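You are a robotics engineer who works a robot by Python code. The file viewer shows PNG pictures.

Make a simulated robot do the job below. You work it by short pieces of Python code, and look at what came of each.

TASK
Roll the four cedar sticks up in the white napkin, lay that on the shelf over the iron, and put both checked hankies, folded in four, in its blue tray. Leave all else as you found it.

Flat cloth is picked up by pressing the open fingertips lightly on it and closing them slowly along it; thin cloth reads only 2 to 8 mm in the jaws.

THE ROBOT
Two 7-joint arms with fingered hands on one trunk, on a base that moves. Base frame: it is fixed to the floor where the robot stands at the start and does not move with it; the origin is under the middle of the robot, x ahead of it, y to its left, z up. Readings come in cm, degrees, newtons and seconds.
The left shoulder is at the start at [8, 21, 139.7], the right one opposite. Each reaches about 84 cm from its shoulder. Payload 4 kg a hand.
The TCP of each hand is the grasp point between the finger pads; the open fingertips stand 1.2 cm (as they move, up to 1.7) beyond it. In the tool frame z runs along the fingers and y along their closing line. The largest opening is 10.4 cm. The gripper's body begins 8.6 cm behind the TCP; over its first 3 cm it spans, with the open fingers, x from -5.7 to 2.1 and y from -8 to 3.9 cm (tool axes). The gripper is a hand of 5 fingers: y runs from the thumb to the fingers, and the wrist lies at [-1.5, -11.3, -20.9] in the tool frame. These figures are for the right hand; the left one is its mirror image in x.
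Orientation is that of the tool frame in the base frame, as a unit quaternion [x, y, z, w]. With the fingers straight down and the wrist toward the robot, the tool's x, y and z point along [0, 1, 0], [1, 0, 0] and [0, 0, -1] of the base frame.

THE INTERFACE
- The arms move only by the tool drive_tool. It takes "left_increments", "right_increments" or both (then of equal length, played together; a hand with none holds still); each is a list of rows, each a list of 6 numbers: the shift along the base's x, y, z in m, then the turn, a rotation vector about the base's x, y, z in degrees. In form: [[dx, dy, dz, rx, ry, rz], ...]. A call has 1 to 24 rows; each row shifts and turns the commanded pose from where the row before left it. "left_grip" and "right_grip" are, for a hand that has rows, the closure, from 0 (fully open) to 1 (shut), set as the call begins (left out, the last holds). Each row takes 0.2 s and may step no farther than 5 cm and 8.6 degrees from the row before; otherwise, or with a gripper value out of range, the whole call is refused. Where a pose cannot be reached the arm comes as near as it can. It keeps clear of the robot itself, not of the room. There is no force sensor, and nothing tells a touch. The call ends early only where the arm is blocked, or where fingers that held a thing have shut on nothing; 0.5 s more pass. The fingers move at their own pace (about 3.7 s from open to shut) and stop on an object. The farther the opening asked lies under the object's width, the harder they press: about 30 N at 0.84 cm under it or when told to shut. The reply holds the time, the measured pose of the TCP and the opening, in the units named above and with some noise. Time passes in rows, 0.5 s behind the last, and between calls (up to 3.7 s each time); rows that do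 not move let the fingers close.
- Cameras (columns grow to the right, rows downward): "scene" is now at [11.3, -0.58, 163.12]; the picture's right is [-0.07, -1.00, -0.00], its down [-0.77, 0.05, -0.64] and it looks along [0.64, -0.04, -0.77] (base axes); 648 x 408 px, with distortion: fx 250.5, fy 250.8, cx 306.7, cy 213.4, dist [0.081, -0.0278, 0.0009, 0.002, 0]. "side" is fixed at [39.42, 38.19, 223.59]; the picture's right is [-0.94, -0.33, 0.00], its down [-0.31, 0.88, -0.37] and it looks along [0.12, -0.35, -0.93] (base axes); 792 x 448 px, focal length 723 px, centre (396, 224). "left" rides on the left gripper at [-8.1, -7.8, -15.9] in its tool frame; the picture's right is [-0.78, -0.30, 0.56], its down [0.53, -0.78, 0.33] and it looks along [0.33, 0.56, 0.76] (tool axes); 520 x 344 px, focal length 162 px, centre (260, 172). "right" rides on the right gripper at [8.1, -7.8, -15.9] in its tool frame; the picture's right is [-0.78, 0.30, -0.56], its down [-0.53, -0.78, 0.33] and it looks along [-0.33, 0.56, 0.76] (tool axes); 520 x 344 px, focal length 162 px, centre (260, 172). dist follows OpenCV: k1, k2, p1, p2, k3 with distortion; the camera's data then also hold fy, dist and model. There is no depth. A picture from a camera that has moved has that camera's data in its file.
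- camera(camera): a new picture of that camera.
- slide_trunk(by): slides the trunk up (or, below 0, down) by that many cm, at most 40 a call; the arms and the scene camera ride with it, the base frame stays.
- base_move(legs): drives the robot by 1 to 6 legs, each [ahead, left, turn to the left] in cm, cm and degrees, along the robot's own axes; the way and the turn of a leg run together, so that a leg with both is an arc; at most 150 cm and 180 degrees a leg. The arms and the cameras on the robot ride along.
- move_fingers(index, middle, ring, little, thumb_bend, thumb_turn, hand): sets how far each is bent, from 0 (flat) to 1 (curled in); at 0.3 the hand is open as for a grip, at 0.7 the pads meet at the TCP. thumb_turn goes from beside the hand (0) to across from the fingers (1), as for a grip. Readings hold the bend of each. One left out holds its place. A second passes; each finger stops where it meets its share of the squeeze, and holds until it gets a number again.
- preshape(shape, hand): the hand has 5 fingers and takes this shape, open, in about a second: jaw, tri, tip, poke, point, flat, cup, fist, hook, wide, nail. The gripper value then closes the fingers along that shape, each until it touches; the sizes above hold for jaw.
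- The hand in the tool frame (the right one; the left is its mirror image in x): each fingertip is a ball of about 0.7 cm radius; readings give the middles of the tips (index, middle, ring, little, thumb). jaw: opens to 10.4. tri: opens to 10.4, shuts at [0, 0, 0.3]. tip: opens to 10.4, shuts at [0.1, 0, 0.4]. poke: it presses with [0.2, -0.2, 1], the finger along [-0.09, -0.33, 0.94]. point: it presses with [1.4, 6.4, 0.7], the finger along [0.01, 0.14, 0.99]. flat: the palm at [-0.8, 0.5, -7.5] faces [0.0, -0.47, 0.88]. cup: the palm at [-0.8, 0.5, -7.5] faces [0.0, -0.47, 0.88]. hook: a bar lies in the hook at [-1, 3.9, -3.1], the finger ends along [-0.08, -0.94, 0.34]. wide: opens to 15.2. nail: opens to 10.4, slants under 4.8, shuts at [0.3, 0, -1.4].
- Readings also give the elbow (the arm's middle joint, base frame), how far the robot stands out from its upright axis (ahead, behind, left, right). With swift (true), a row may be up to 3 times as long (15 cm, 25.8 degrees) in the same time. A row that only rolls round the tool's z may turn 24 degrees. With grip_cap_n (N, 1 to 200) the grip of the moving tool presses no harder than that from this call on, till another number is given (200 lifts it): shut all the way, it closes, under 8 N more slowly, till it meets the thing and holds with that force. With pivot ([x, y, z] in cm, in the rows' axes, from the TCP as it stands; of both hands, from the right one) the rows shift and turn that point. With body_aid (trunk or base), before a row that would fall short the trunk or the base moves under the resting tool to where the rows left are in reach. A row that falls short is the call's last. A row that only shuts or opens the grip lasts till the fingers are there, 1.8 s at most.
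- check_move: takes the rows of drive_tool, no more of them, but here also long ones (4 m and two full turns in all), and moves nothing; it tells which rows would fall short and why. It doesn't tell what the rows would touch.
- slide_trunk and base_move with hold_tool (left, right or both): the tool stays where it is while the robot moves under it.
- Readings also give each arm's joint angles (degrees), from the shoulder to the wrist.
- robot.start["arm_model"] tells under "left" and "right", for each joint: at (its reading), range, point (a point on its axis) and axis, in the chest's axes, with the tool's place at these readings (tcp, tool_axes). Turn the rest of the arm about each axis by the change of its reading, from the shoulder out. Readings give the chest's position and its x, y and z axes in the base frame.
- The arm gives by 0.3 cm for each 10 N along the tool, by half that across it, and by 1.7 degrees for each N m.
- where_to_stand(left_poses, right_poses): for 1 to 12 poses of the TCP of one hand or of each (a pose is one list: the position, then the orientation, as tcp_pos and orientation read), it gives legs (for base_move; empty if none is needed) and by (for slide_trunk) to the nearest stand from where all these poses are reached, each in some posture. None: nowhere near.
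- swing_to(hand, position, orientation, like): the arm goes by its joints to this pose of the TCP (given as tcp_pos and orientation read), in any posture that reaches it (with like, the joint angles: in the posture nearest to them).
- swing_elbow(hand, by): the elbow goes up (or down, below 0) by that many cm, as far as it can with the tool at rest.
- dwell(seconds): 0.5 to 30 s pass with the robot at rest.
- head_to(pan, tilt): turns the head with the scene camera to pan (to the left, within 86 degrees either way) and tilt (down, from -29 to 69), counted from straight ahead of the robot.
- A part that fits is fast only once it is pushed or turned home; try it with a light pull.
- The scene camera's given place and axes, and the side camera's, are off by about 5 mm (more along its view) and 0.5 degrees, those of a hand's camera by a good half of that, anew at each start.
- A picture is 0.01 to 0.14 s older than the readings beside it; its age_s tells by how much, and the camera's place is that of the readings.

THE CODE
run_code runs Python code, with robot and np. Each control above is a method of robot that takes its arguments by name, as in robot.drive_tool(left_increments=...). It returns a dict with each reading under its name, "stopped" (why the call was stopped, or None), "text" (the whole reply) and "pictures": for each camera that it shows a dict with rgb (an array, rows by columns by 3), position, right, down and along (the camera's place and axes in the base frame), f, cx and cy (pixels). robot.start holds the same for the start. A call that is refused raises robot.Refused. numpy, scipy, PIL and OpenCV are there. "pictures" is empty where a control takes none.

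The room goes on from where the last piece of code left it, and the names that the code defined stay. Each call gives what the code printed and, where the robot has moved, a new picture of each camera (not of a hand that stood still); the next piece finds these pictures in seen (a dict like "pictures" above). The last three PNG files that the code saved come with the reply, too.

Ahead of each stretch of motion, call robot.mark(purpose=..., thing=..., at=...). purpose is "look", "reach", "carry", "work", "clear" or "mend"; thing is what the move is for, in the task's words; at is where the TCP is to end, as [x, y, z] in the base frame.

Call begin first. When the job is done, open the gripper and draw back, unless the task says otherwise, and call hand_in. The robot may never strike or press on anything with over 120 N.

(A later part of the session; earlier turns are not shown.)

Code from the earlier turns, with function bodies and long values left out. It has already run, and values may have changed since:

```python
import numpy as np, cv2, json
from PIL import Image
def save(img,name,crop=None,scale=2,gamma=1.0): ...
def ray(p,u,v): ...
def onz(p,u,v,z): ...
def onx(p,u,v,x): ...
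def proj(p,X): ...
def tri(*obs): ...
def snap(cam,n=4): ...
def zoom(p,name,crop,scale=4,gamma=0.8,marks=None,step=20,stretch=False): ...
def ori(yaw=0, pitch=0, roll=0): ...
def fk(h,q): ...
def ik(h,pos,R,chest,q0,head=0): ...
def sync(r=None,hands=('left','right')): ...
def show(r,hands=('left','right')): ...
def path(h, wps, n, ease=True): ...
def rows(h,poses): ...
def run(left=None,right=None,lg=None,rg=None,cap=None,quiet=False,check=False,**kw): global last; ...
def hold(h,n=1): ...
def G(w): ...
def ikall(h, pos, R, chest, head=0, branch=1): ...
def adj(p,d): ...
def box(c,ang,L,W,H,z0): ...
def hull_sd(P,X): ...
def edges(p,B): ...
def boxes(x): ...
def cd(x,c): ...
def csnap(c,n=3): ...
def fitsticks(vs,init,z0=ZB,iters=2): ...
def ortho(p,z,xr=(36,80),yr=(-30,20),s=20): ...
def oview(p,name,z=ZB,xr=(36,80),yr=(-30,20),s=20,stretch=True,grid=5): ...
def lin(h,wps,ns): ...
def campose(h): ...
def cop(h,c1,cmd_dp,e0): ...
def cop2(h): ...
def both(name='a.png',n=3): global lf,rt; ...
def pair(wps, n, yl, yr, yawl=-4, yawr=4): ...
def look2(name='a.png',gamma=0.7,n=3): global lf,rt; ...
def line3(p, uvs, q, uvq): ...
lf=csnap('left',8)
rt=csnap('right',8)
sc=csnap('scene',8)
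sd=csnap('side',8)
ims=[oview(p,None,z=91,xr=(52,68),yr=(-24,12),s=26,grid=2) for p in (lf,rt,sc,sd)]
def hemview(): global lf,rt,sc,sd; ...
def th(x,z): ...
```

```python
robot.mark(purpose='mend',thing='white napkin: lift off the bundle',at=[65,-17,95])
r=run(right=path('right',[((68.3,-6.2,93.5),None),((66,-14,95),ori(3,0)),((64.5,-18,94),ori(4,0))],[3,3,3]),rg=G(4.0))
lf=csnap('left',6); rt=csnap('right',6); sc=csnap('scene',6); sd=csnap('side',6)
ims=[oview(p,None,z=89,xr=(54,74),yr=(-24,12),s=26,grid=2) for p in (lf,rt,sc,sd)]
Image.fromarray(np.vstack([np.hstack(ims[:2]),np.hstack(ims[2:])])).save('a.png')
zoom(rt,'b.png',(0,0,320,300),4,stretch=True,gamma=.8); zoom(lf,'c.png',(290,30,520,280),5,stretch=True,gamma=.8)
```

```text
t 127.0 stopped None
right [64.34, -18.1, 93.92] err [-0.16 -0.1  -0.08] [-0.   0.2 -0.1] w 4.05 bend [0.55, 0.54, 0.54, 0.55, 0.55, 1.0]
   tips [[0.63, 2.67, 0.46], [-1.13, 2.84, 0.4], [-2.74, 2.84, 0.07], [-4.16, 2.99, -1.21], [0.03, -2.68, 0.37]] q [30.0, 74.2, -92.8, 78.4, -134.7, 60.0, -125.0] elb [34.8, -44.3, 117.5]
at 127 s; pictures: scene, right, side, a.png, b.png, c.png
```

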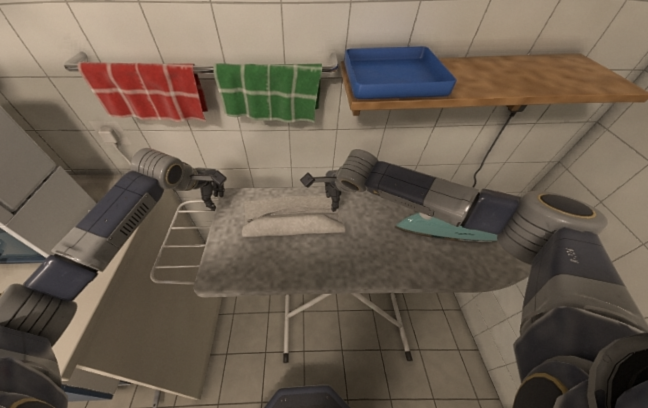

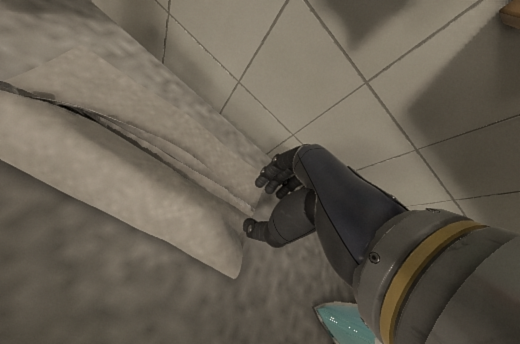

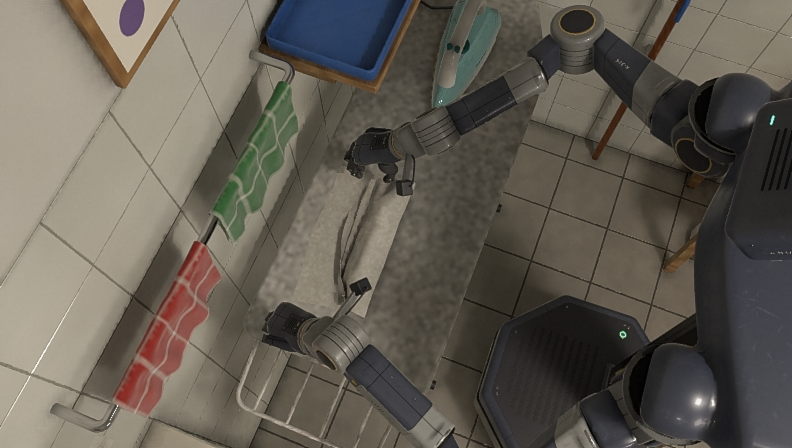

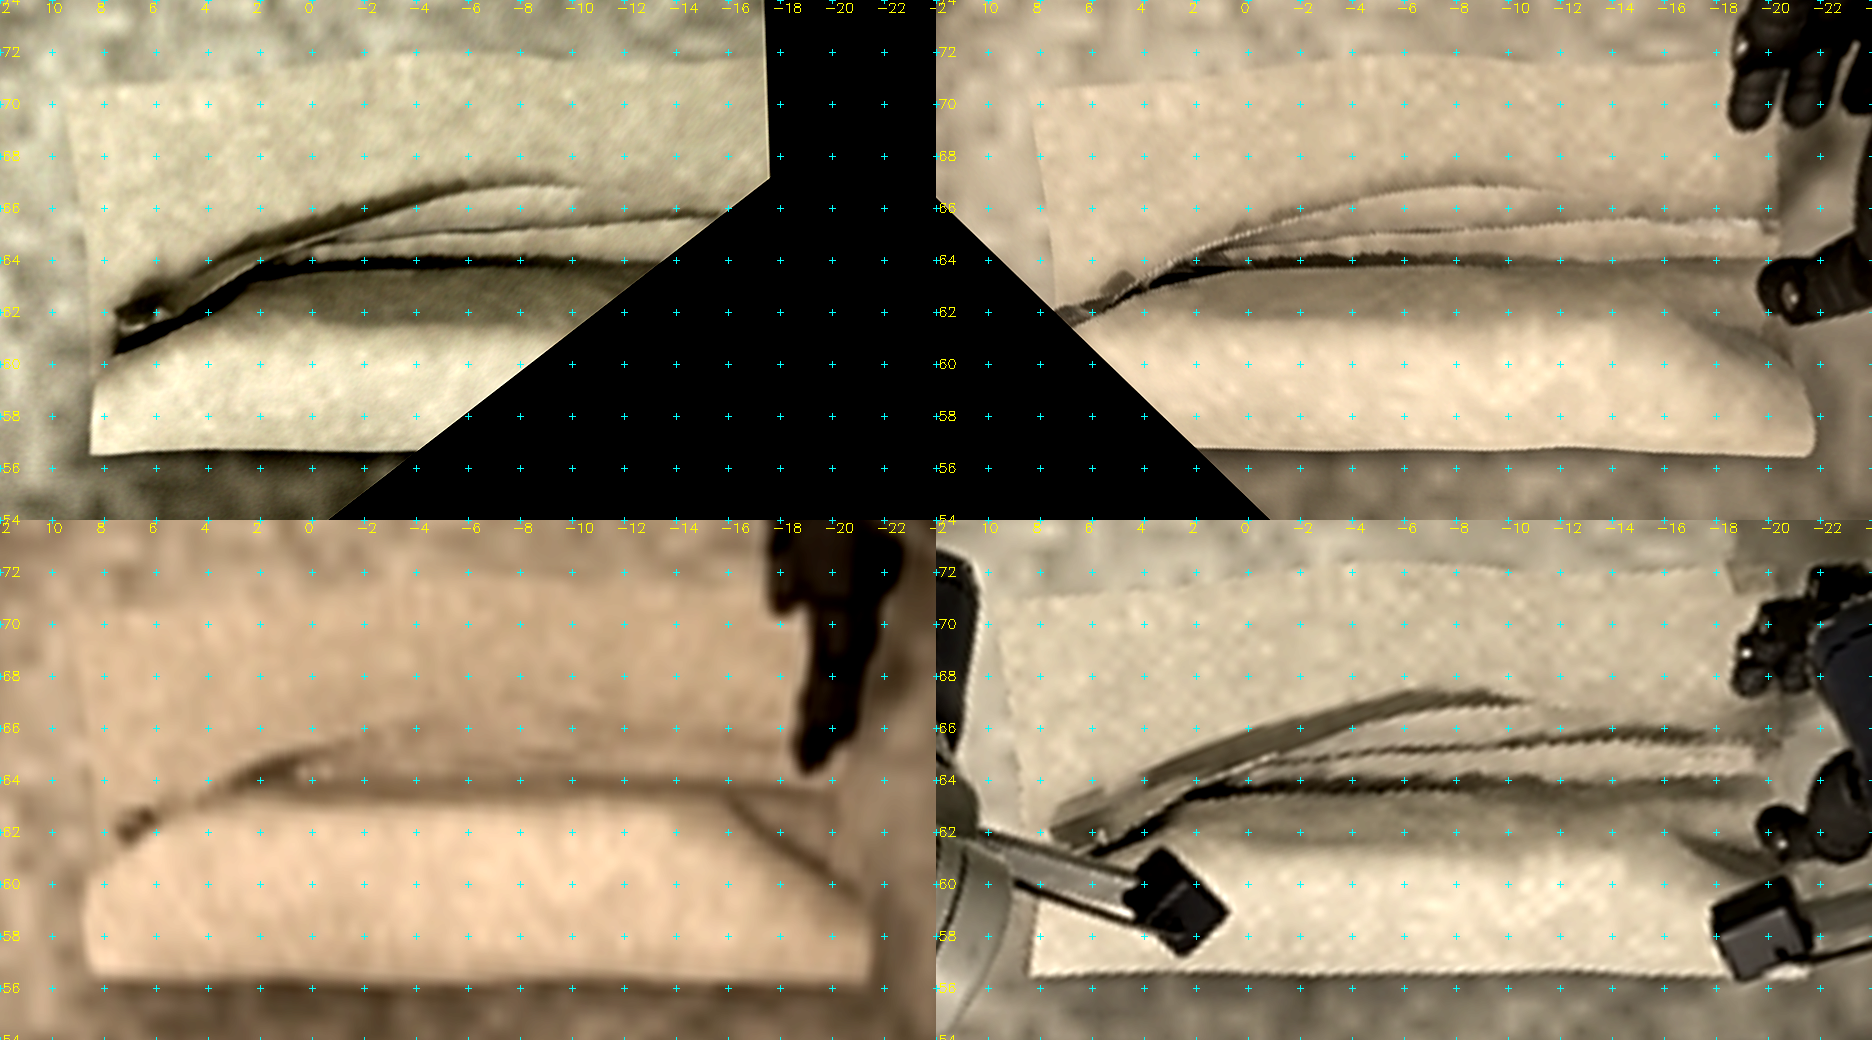

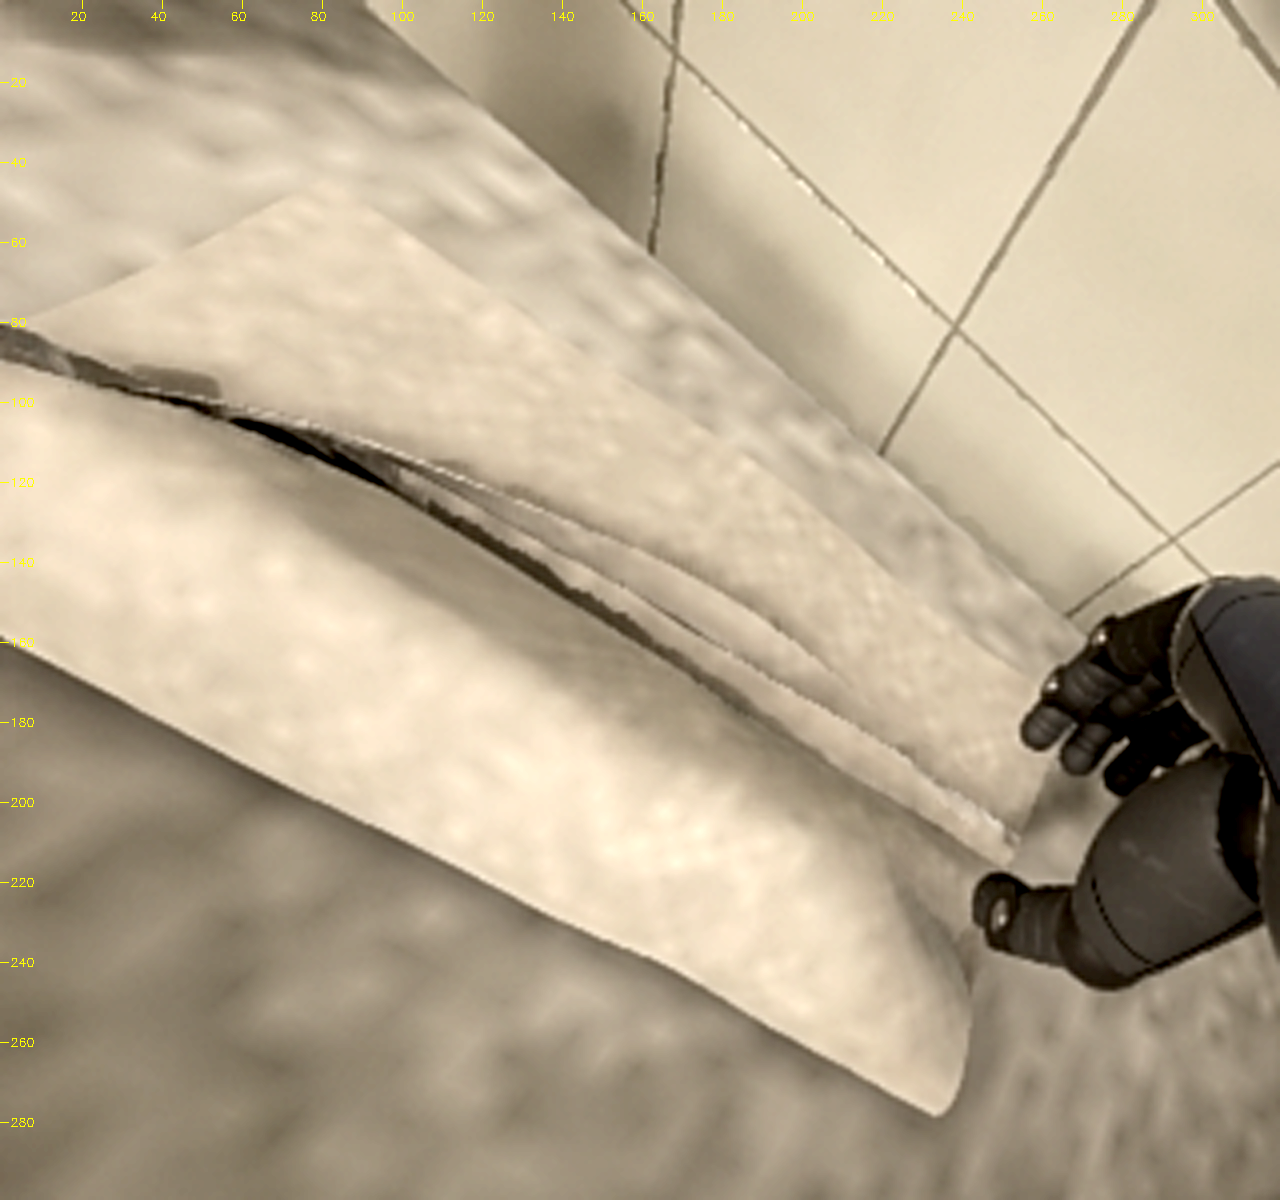

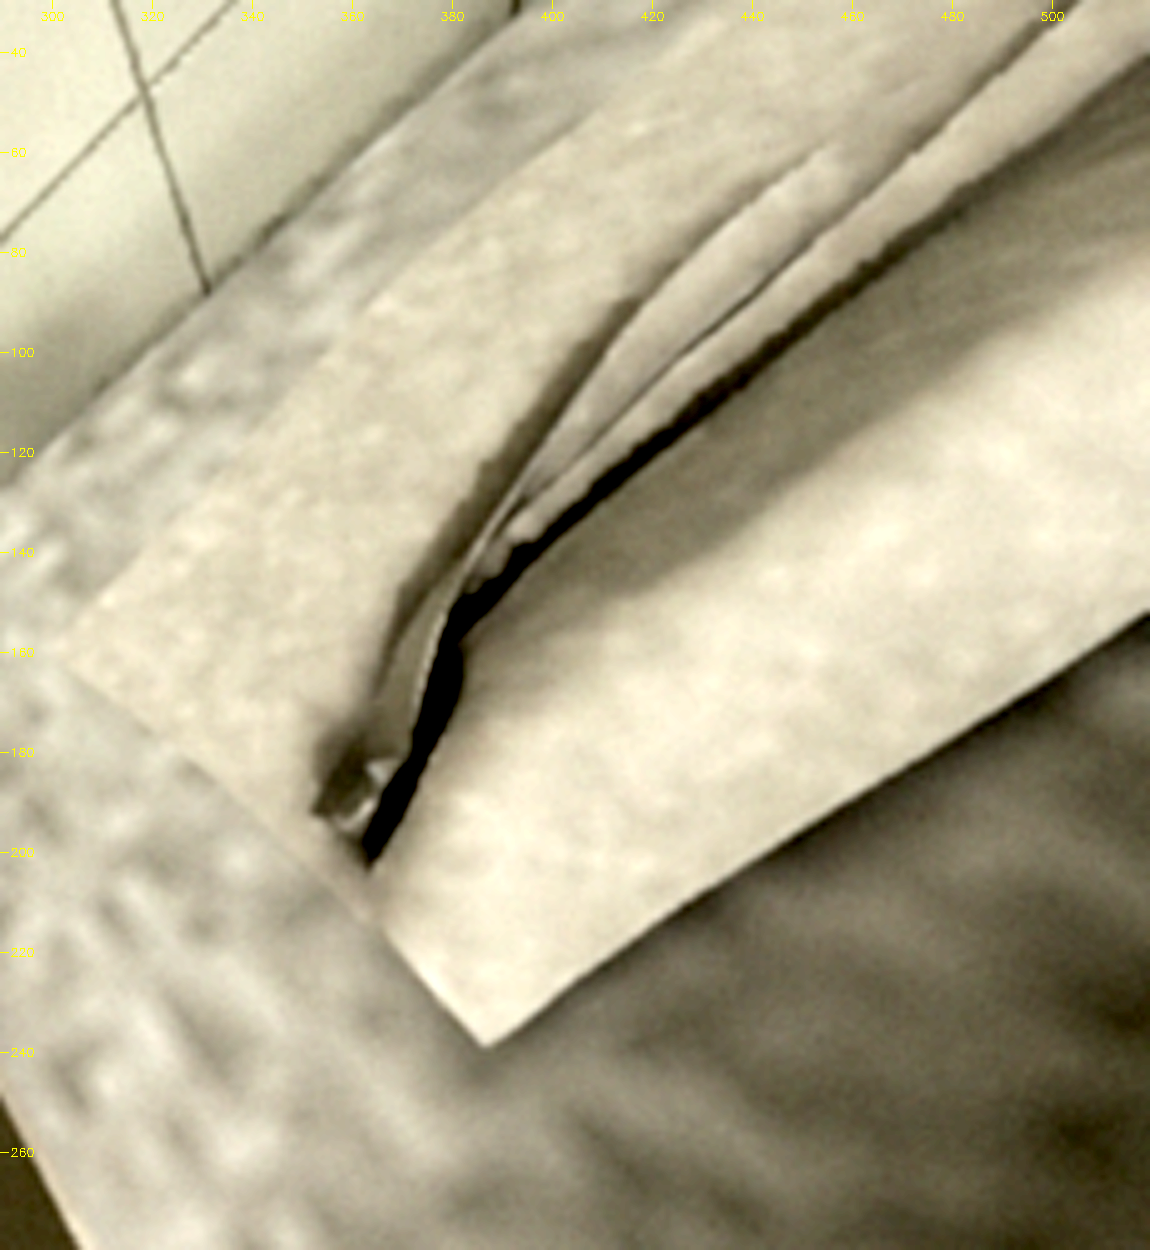

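```python
robot.mark(purpose='mend',thing='white napkin: open the flap to restack the cedar sticks',at=[62.5,6.2,89.4])
L=path('left',[((62,7.5,93.5),ori(-5,0)),((61.4,6.3,89.5),ori(-4,0))],[5,4])
Rr=path('right',[((64.2,-18.3,92),ori(4,-1)),((64.25,-18.3,89.2),ori(4,-1))],[5,4])
r=run(left=L,right=Rr,lg=G(3.6),rg=G(3.0))
both()
ims=[oview(p,None,z=88.5,xr=(54,74),yr=(-24,12),s=26,grid=2) for p in (lf,rt)]
Image.fromarray(np.vstack(ims)).save('b.png')
```

```text
t 129.3 stopped None
left [61.24, 6.16, 89.42] err [-0.16 -0.14 -0.08] [ 0.2  0.2 -0.1] w 3.59 bend [0.56, 0.56, 0.56, 0.56, 0.57, 1.0]
   tips [[-0.59, 2.51, 0.38], [1.14, 2.45, 0.39], [2.73, 2.51, 0.07], [4.16, 2.82, -1.28], [-0.03, -2.62, 0.27]] q [36.3, 50.0, -76.9, 83.6, 25.6, -66.4, 40.1] elb [28.2, 28.9, 106.1]
right [64.18, -18.39, 89.2] err [-0.07 -0.09  0.  ] [ 0.1 -0.4 -0.2] w 2.97 bend [0.59, 0.59, 0.58, 0.58, 0.59, 1.0]
   tips [[0.58, 2.19, 0.37], [-1.07, 2.18, 0.37], [-2.7, 2.28, -0.1], [-4.35, 2.5, -1.21], [0.0, -2.33, 0.31]] q [29.6, 69.6, -96.2, 74.4, -138.5, 54.8, -123.9] elb [34.3, -43.8, 115.5]
at 130 s; pictures: scene, right, left, side, a.png, b.png
```

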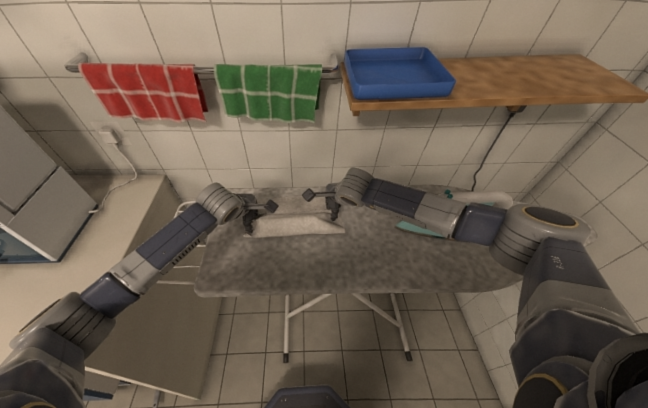

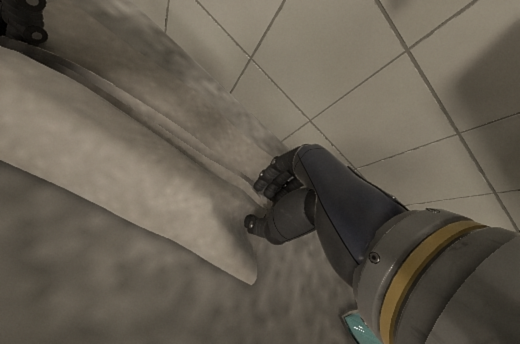

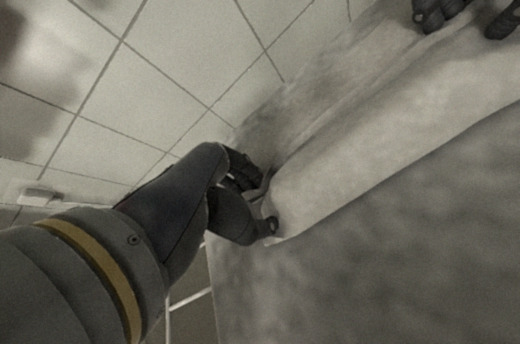

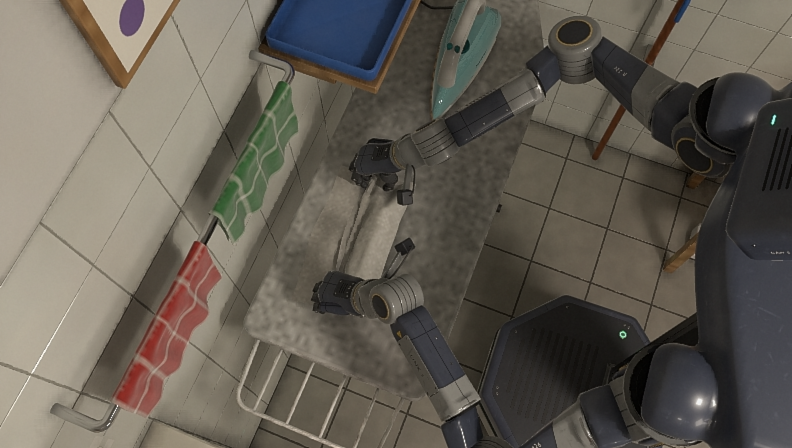

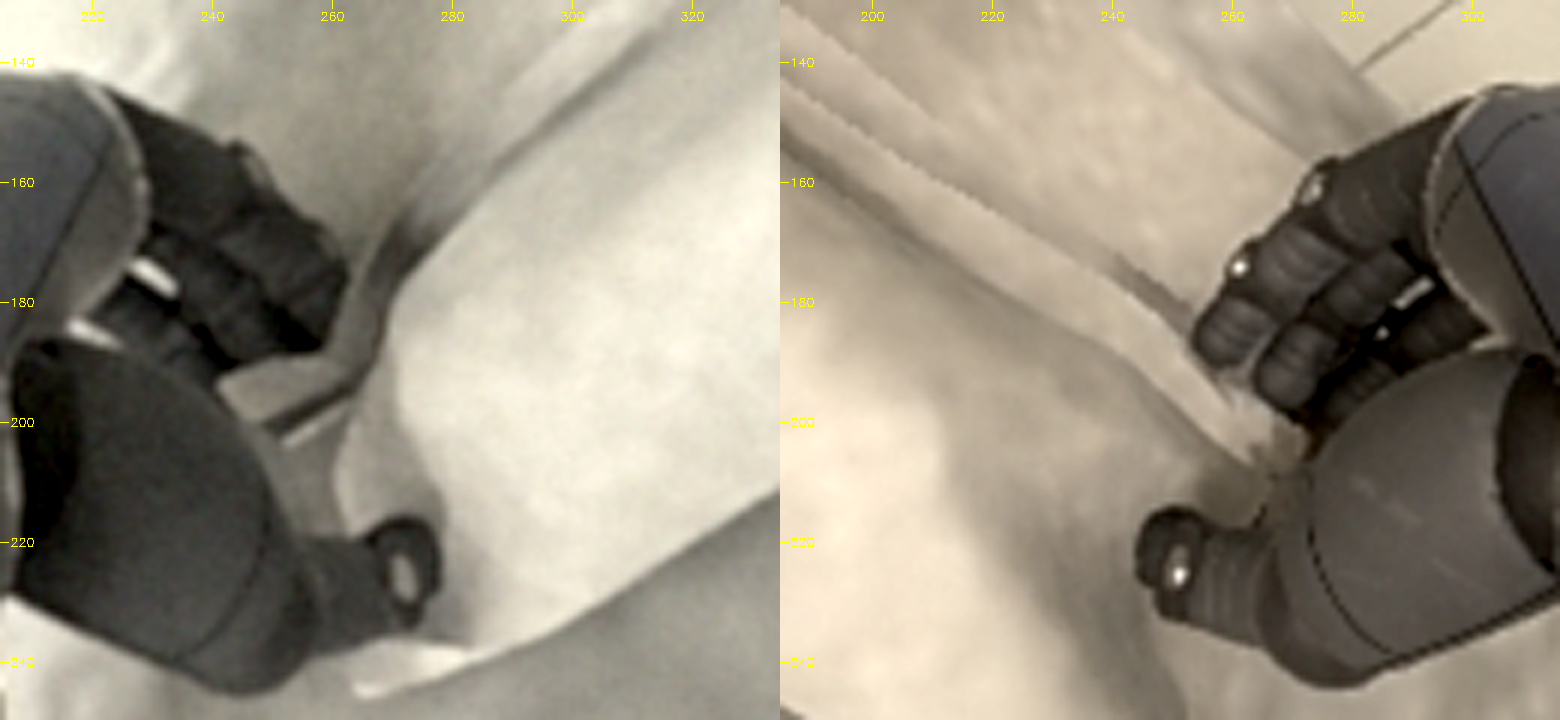

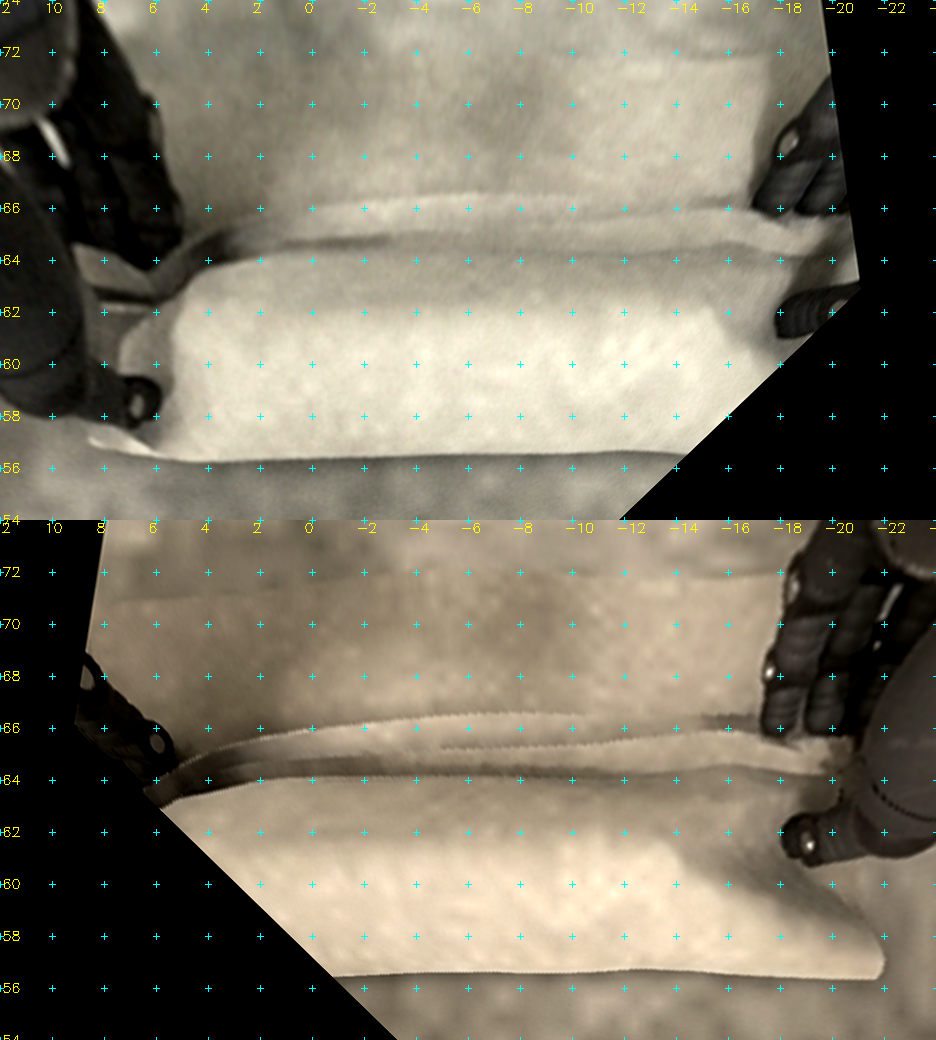

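```python
L=lin('left',[((62.0,6.0,89.45),None),(None,None)],[5,3]); Rr=lin('right',[((65.2,-18.3,89.2),None),(None,None)],[5,3])
r=run(left=L,right=Rr,lg=1,rg=1,cap=20)
L=lin('left',[((61.3,6.0,93.0),ori(-4,3))],[4]); Rr=lin('right',[((63.5,-18.5,93.0),ori(4,3))],[4])
r=run(left=L,right=Rr)
look2(); sd=csnap('side'); oview(sd,'b.png',z=89.5)
```

```text
t 131.7 stopped None
left [61.81, 5.84, 89.47] err [-0.19 -0.16  0.02] [ 0.   0.2 -0.2] w 0.0 bend [0.68, 0.71, 0.72, 0.72, 0.7, 1.0]
   tips [[-0.52, 0.38, 0.54], [1.02, 0.28, 0.53], [2.66, -0.05, -0.02], [4.23, 0.07, -1.12], [0.07, -0.99, 0.48]] q [34.9, 50.6, -76.2, 82.2, 26.0, -66.1, 40.1] elb [28.7, 28.6, 106.4]
right [65.19, -18.33, 89.3] err [-0.01 -0.03  0.1 ] [ 0.1 -0.3 -0.1] w 0.0 bend [0.68, 0.71, 0.72, 0.72, 0.7, 1.0]
   tips [[0.67, 0.48, 0.36], [-1.11, 0.14, 0.49], [-2.67, 0.01, 0.09], [-4.22, 0.08, -1.12], [-0.02, -0.99, 0.44]] q [28.2, 70.1, -95.6, 71.7, -137.0, 53.9, -125.5] elb [34.8, -43.2, 115.7]
t 133.4 stopped None
left [61.16, 5.84, 92.92] err [-0.14 -0.16 -0.08] [0.  0.3 0. ] w 0.0 bend [0.67, 0.71, 0.72, 0.72, 0.7, 1.0]
   tips [[-0.73, 0.48, 0.55], [1.18, 0.14, 0.51], [2.66, -0.05, -0.02], [4.23, 0.07, -1.12], [-0.04, -0.86, 0.4]] q [36.8, 51.1, -75.1, 89.0, 24.4, -69.9, 41.2] elb [28.3, 29.2, 106.5]
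right [63.48, -18.6, 92.91] err [-0.02 -0.1  -0.09] [ 0.1  0.1 -0. ] w 0.0 bend [0.68, 0.7, 0.72, 0.72, 0.7, 1.0]
   tips [[0.54, 0.64, 0.53], [-1.24, 0.29, 0.49], [-2.72, -0.14, 0.03], [-4.22, 0.08, -1.12], [-0.11, -0.5, 0.38]] q [33.1, 72.3, -95.8, 82.5, -141.0, 57.6, -120.3] elb [33.7, -45.4, 116.8]
at 134 s; pictures: scene, right, left, side, a.png, b.png
```

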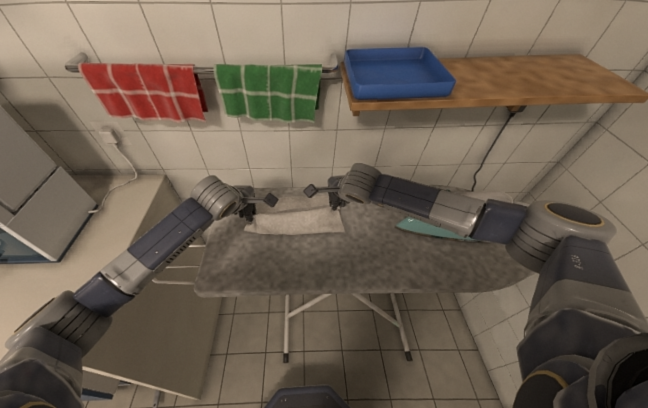

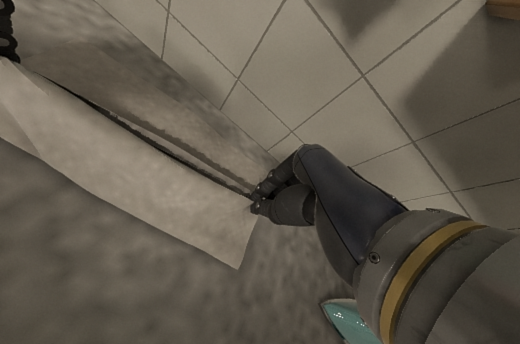

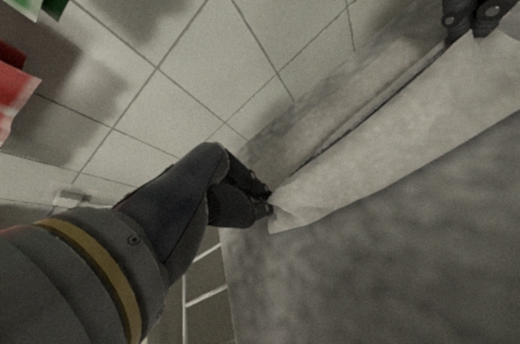

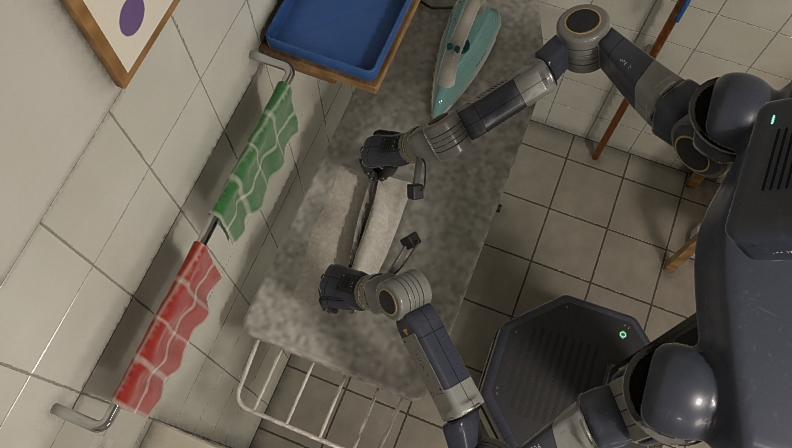

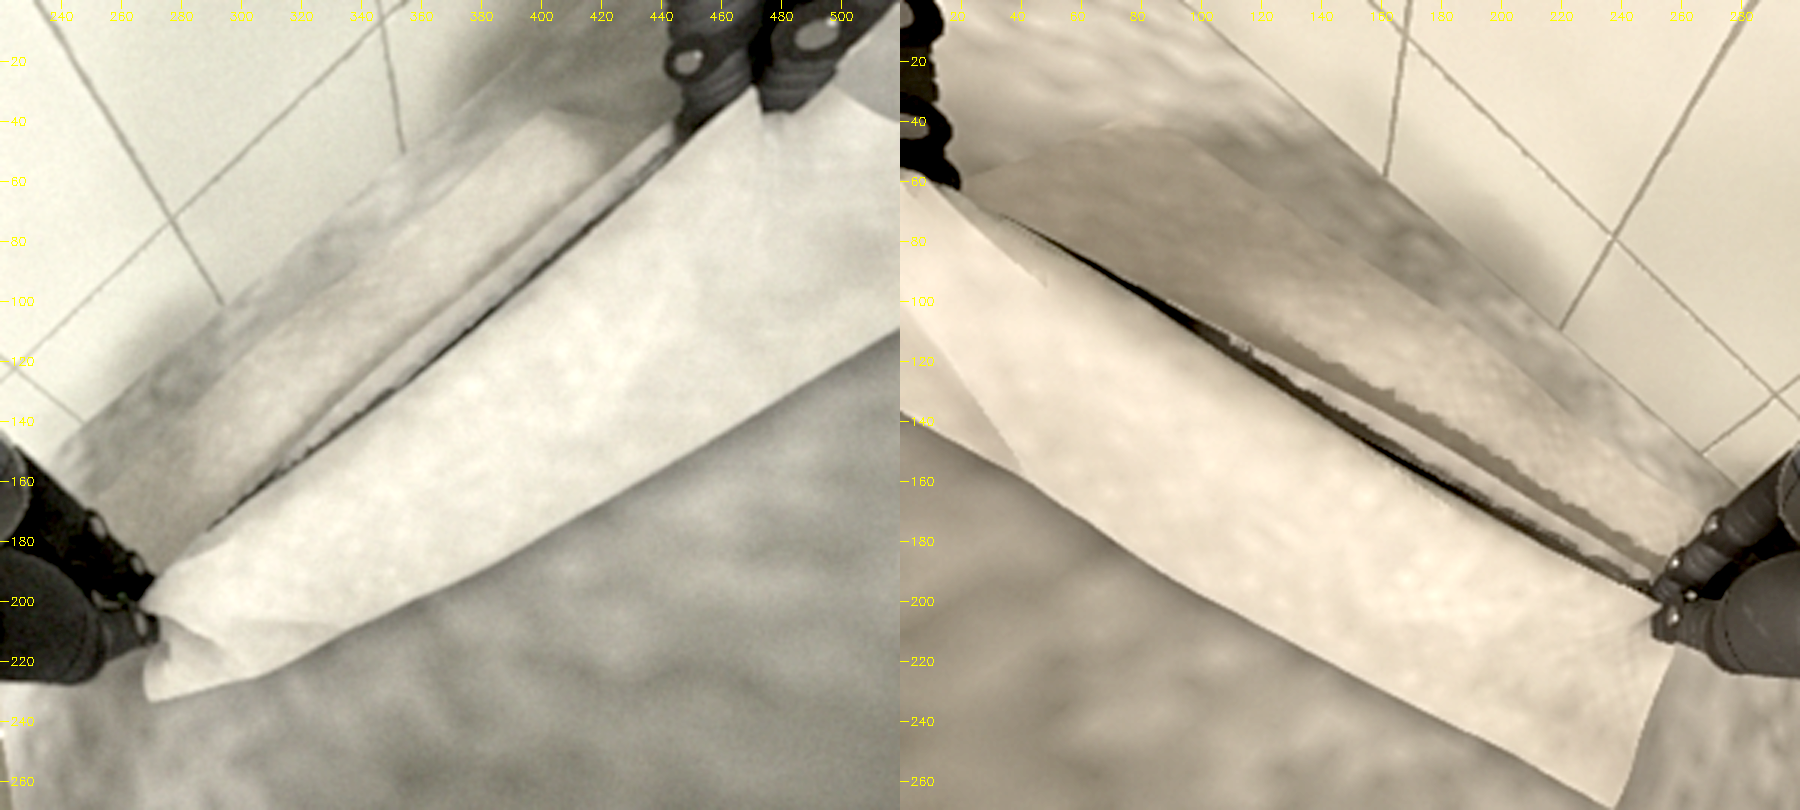

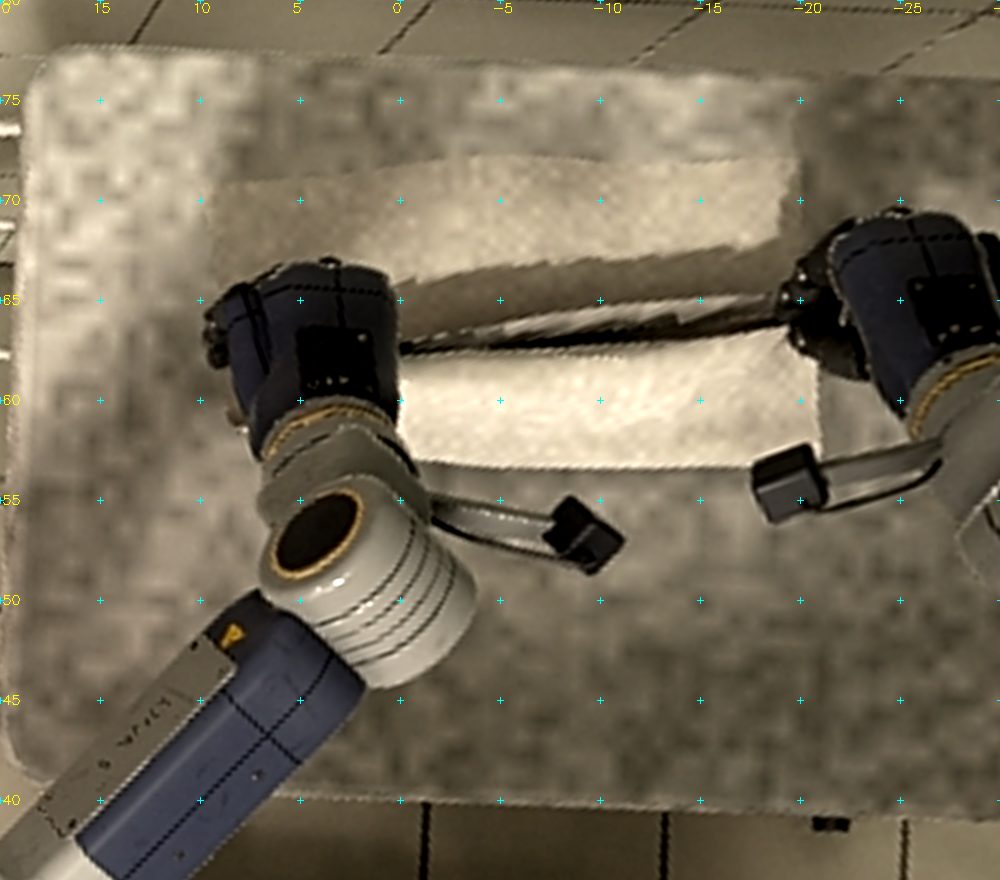

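```python
L=path('left',[((57.5,6.2,95.0),ori(-4,8)),((53,6.2,93.6),ori(-4,8)),((50.2,6.2,90.2),ori(-4,5))],[3,3,4])
Rr=path('right',[((58,-18.8,96.0),ori(4,8)),((52.3,-18.8,94.5),ori(4,8)),((48.9,-18.8,90.2),ori(4,5))],[3,3,4])
run(left=L,right=Rr,check=True)
r=run(left=L,right=Rr)
look2(); sd=csnap('side'); oview(sd,'b.png',z=89)
```

```text
left rows 10 max step 1.73 1.67
right rows 10 max step 2.39 1.67
every row is in reach
left fingertips at the last pose, as now bent (base frame): [[50.5, 5.4, 89.7], [50.4, 7.3, 89.6], [50.3, 8.8, 90.1], [50.4, 10.3, 91.3], [49.3, 6.2, 89.6]]
right fingertips at the last pose, as now bent (base frame): [[49.4, -18.3, 89.7], [49.3, -20.1, 89.7], [48.9, -21.5, 90.1], [49.1, -23.0, 91.3], [48.4, -18.9, 89.7]]
t 136.9 stopped None
left [50.09, 6.1, 90.1] err [-0.11 -0.1  -0.1 ] [0.1 0.  0.3] w 0.0 bend [0.67, 0.71, 0.72, 0.72, 0.7, 1.0]
   tips [[-0.73, 0.48, 0.55], [1.18, 0.14, 0.51], [2.66, -0.05, -0.02], [4.23, 0.07, -1.12], [-0.04, -0.86, 0.4]] q [60.2, 36.5, -96.2, 110.9, 8.3, -72.4, 44.9] elb [18.3, 30.6, 101.7]
right [48.86, -18.87, 90.13] err [-0.04 -0.07 -0.07] [ 0.1 -0.1 -0.3] w 0.0 bend [0.68, 0.7, 0.72, 0.72, 0.7, 1.0]
   tips [[0.54, 0.64, 0.53], [-1.24, 0.29, 0.49], [-2.72, -0.14, 0.03], [-4.22, 0.08, -1.12], [-0.11, -0.5, 0.38]] q [49.5, 63.2, -111.4, 112.4, -164.4, 68.6, -102.9] elb [27.0, -49.9, 112.8]
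at 137 s; pictures: scene, right, left, side, a.png, b.png
```

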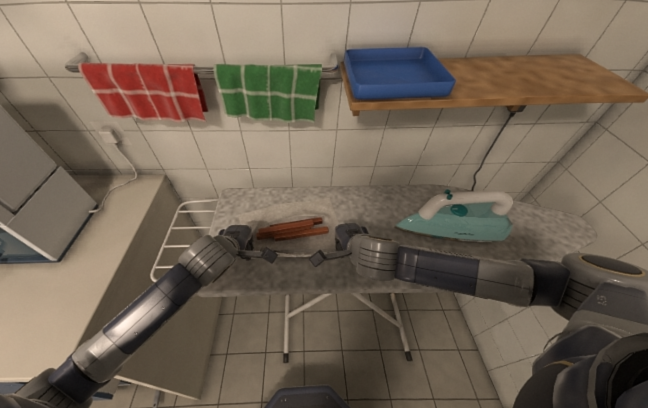

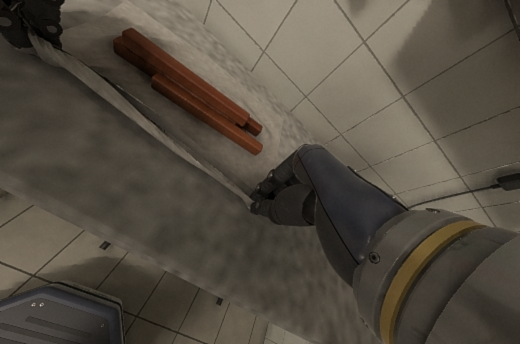

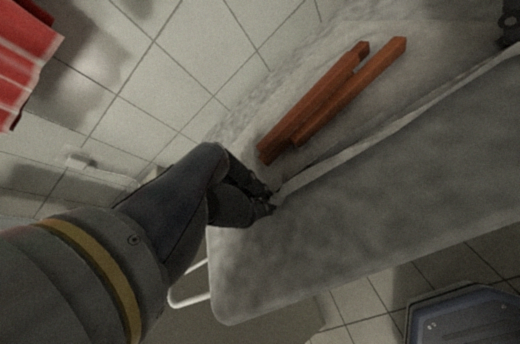

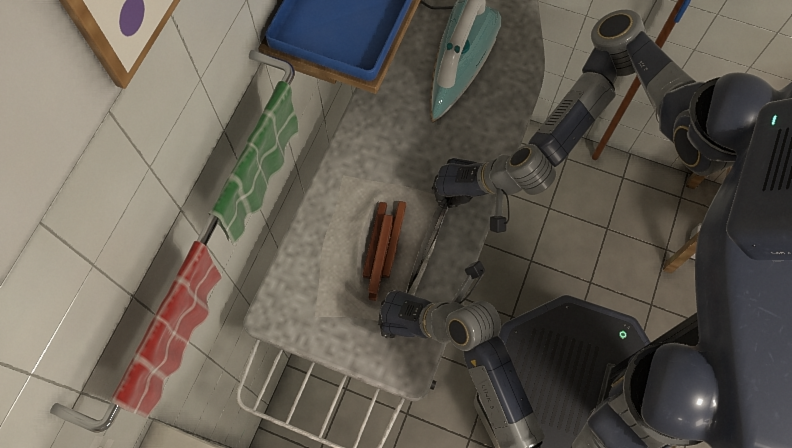

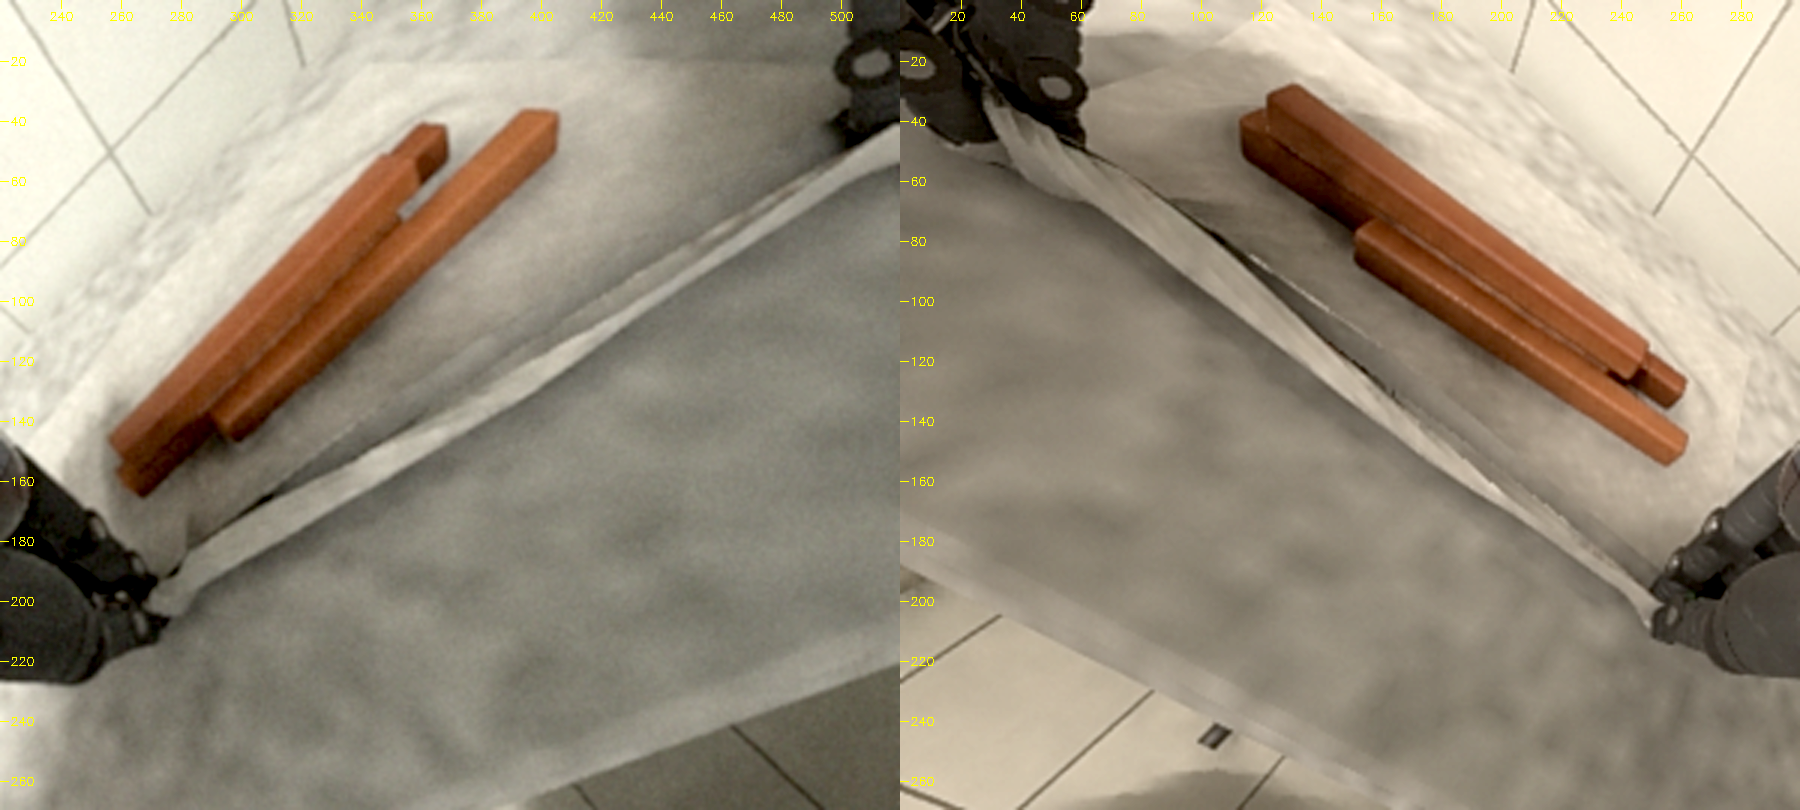

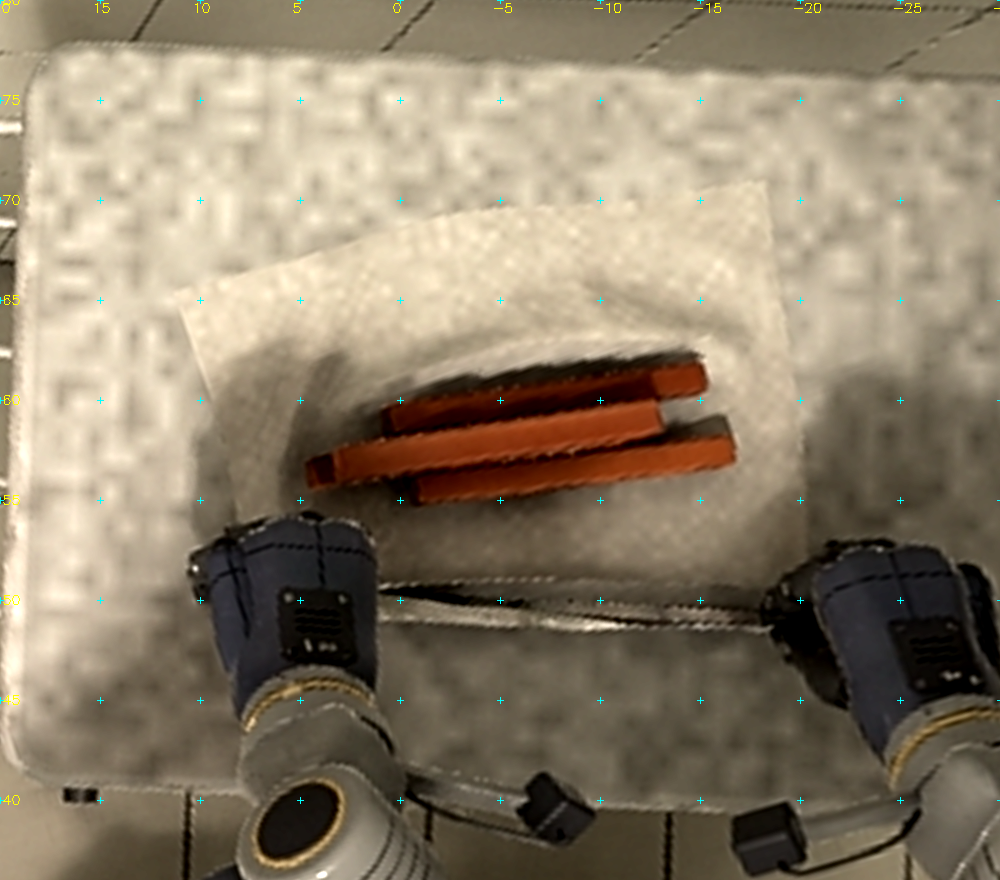

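```python
L=lin('left',[((50.2,6.3,90.6),ori(-4,0))],[7]); Rr=lin('right',[((48.9,-18.8,90.6),ori(4,0))],[7])
r=run(left=L,right=Rr,lg=G(4.6),rg=G(4.6))
look2(); sd=csnap('side',5)
ims=[oview(p,None,z=88.4,xr=(38,62),yr=(-24,12),s=26,grid=2) for p in (lf,rt,sd,csnap('scene'))]
Image.fromarray(np.vstack([np.hstack(ims[:2]),np.hstack(ims[2:])])).save('b.png')
```

```text
t 138.5 stopped None
left [50.09, 6.18, 90.56] err [-0.11 -0.12 -0.04] [ 0.1 -0.1  0.2] w 4.64 bend [0.52, 0.53, 0.52, 0.52, 0.51, 1.0]
   tips [[-0.6, 3.02, 0.33], [1.17, 3.01, 0.39], [2.81, 2.97, 0.1], [4.22, 3.3, -1.24], [-0.01, -3.12, 0.33]] q [54.7, 39.0, -90.0, 109.2, 15.0, -77.6, 43.5] elb [20.3, 30.5, 102.4]
right [48.85, -18.83, 90.54] err [-0.05 -0.03 -0.06] [ 0.2 -0.1  0.2] w 4.59 bend [0.52, 0.52, 0.52, 0.52, 0.53, 1.0]
   tips [[0.62, 3.01, 0.49], [-1.12, 3.06, 0.44], [-2.82, 3.08, 0.05], [-4.22, 3.28, -1.21], [0.03, -3.08, 0.33]] q [47.4, 65.9, -107.7, 110.8, -154.6, 69.3, -106.7] elb [28.1, -49.7, 114.0]
at 138 s; pictures: scene, right, left, side, a.png, b.png
```

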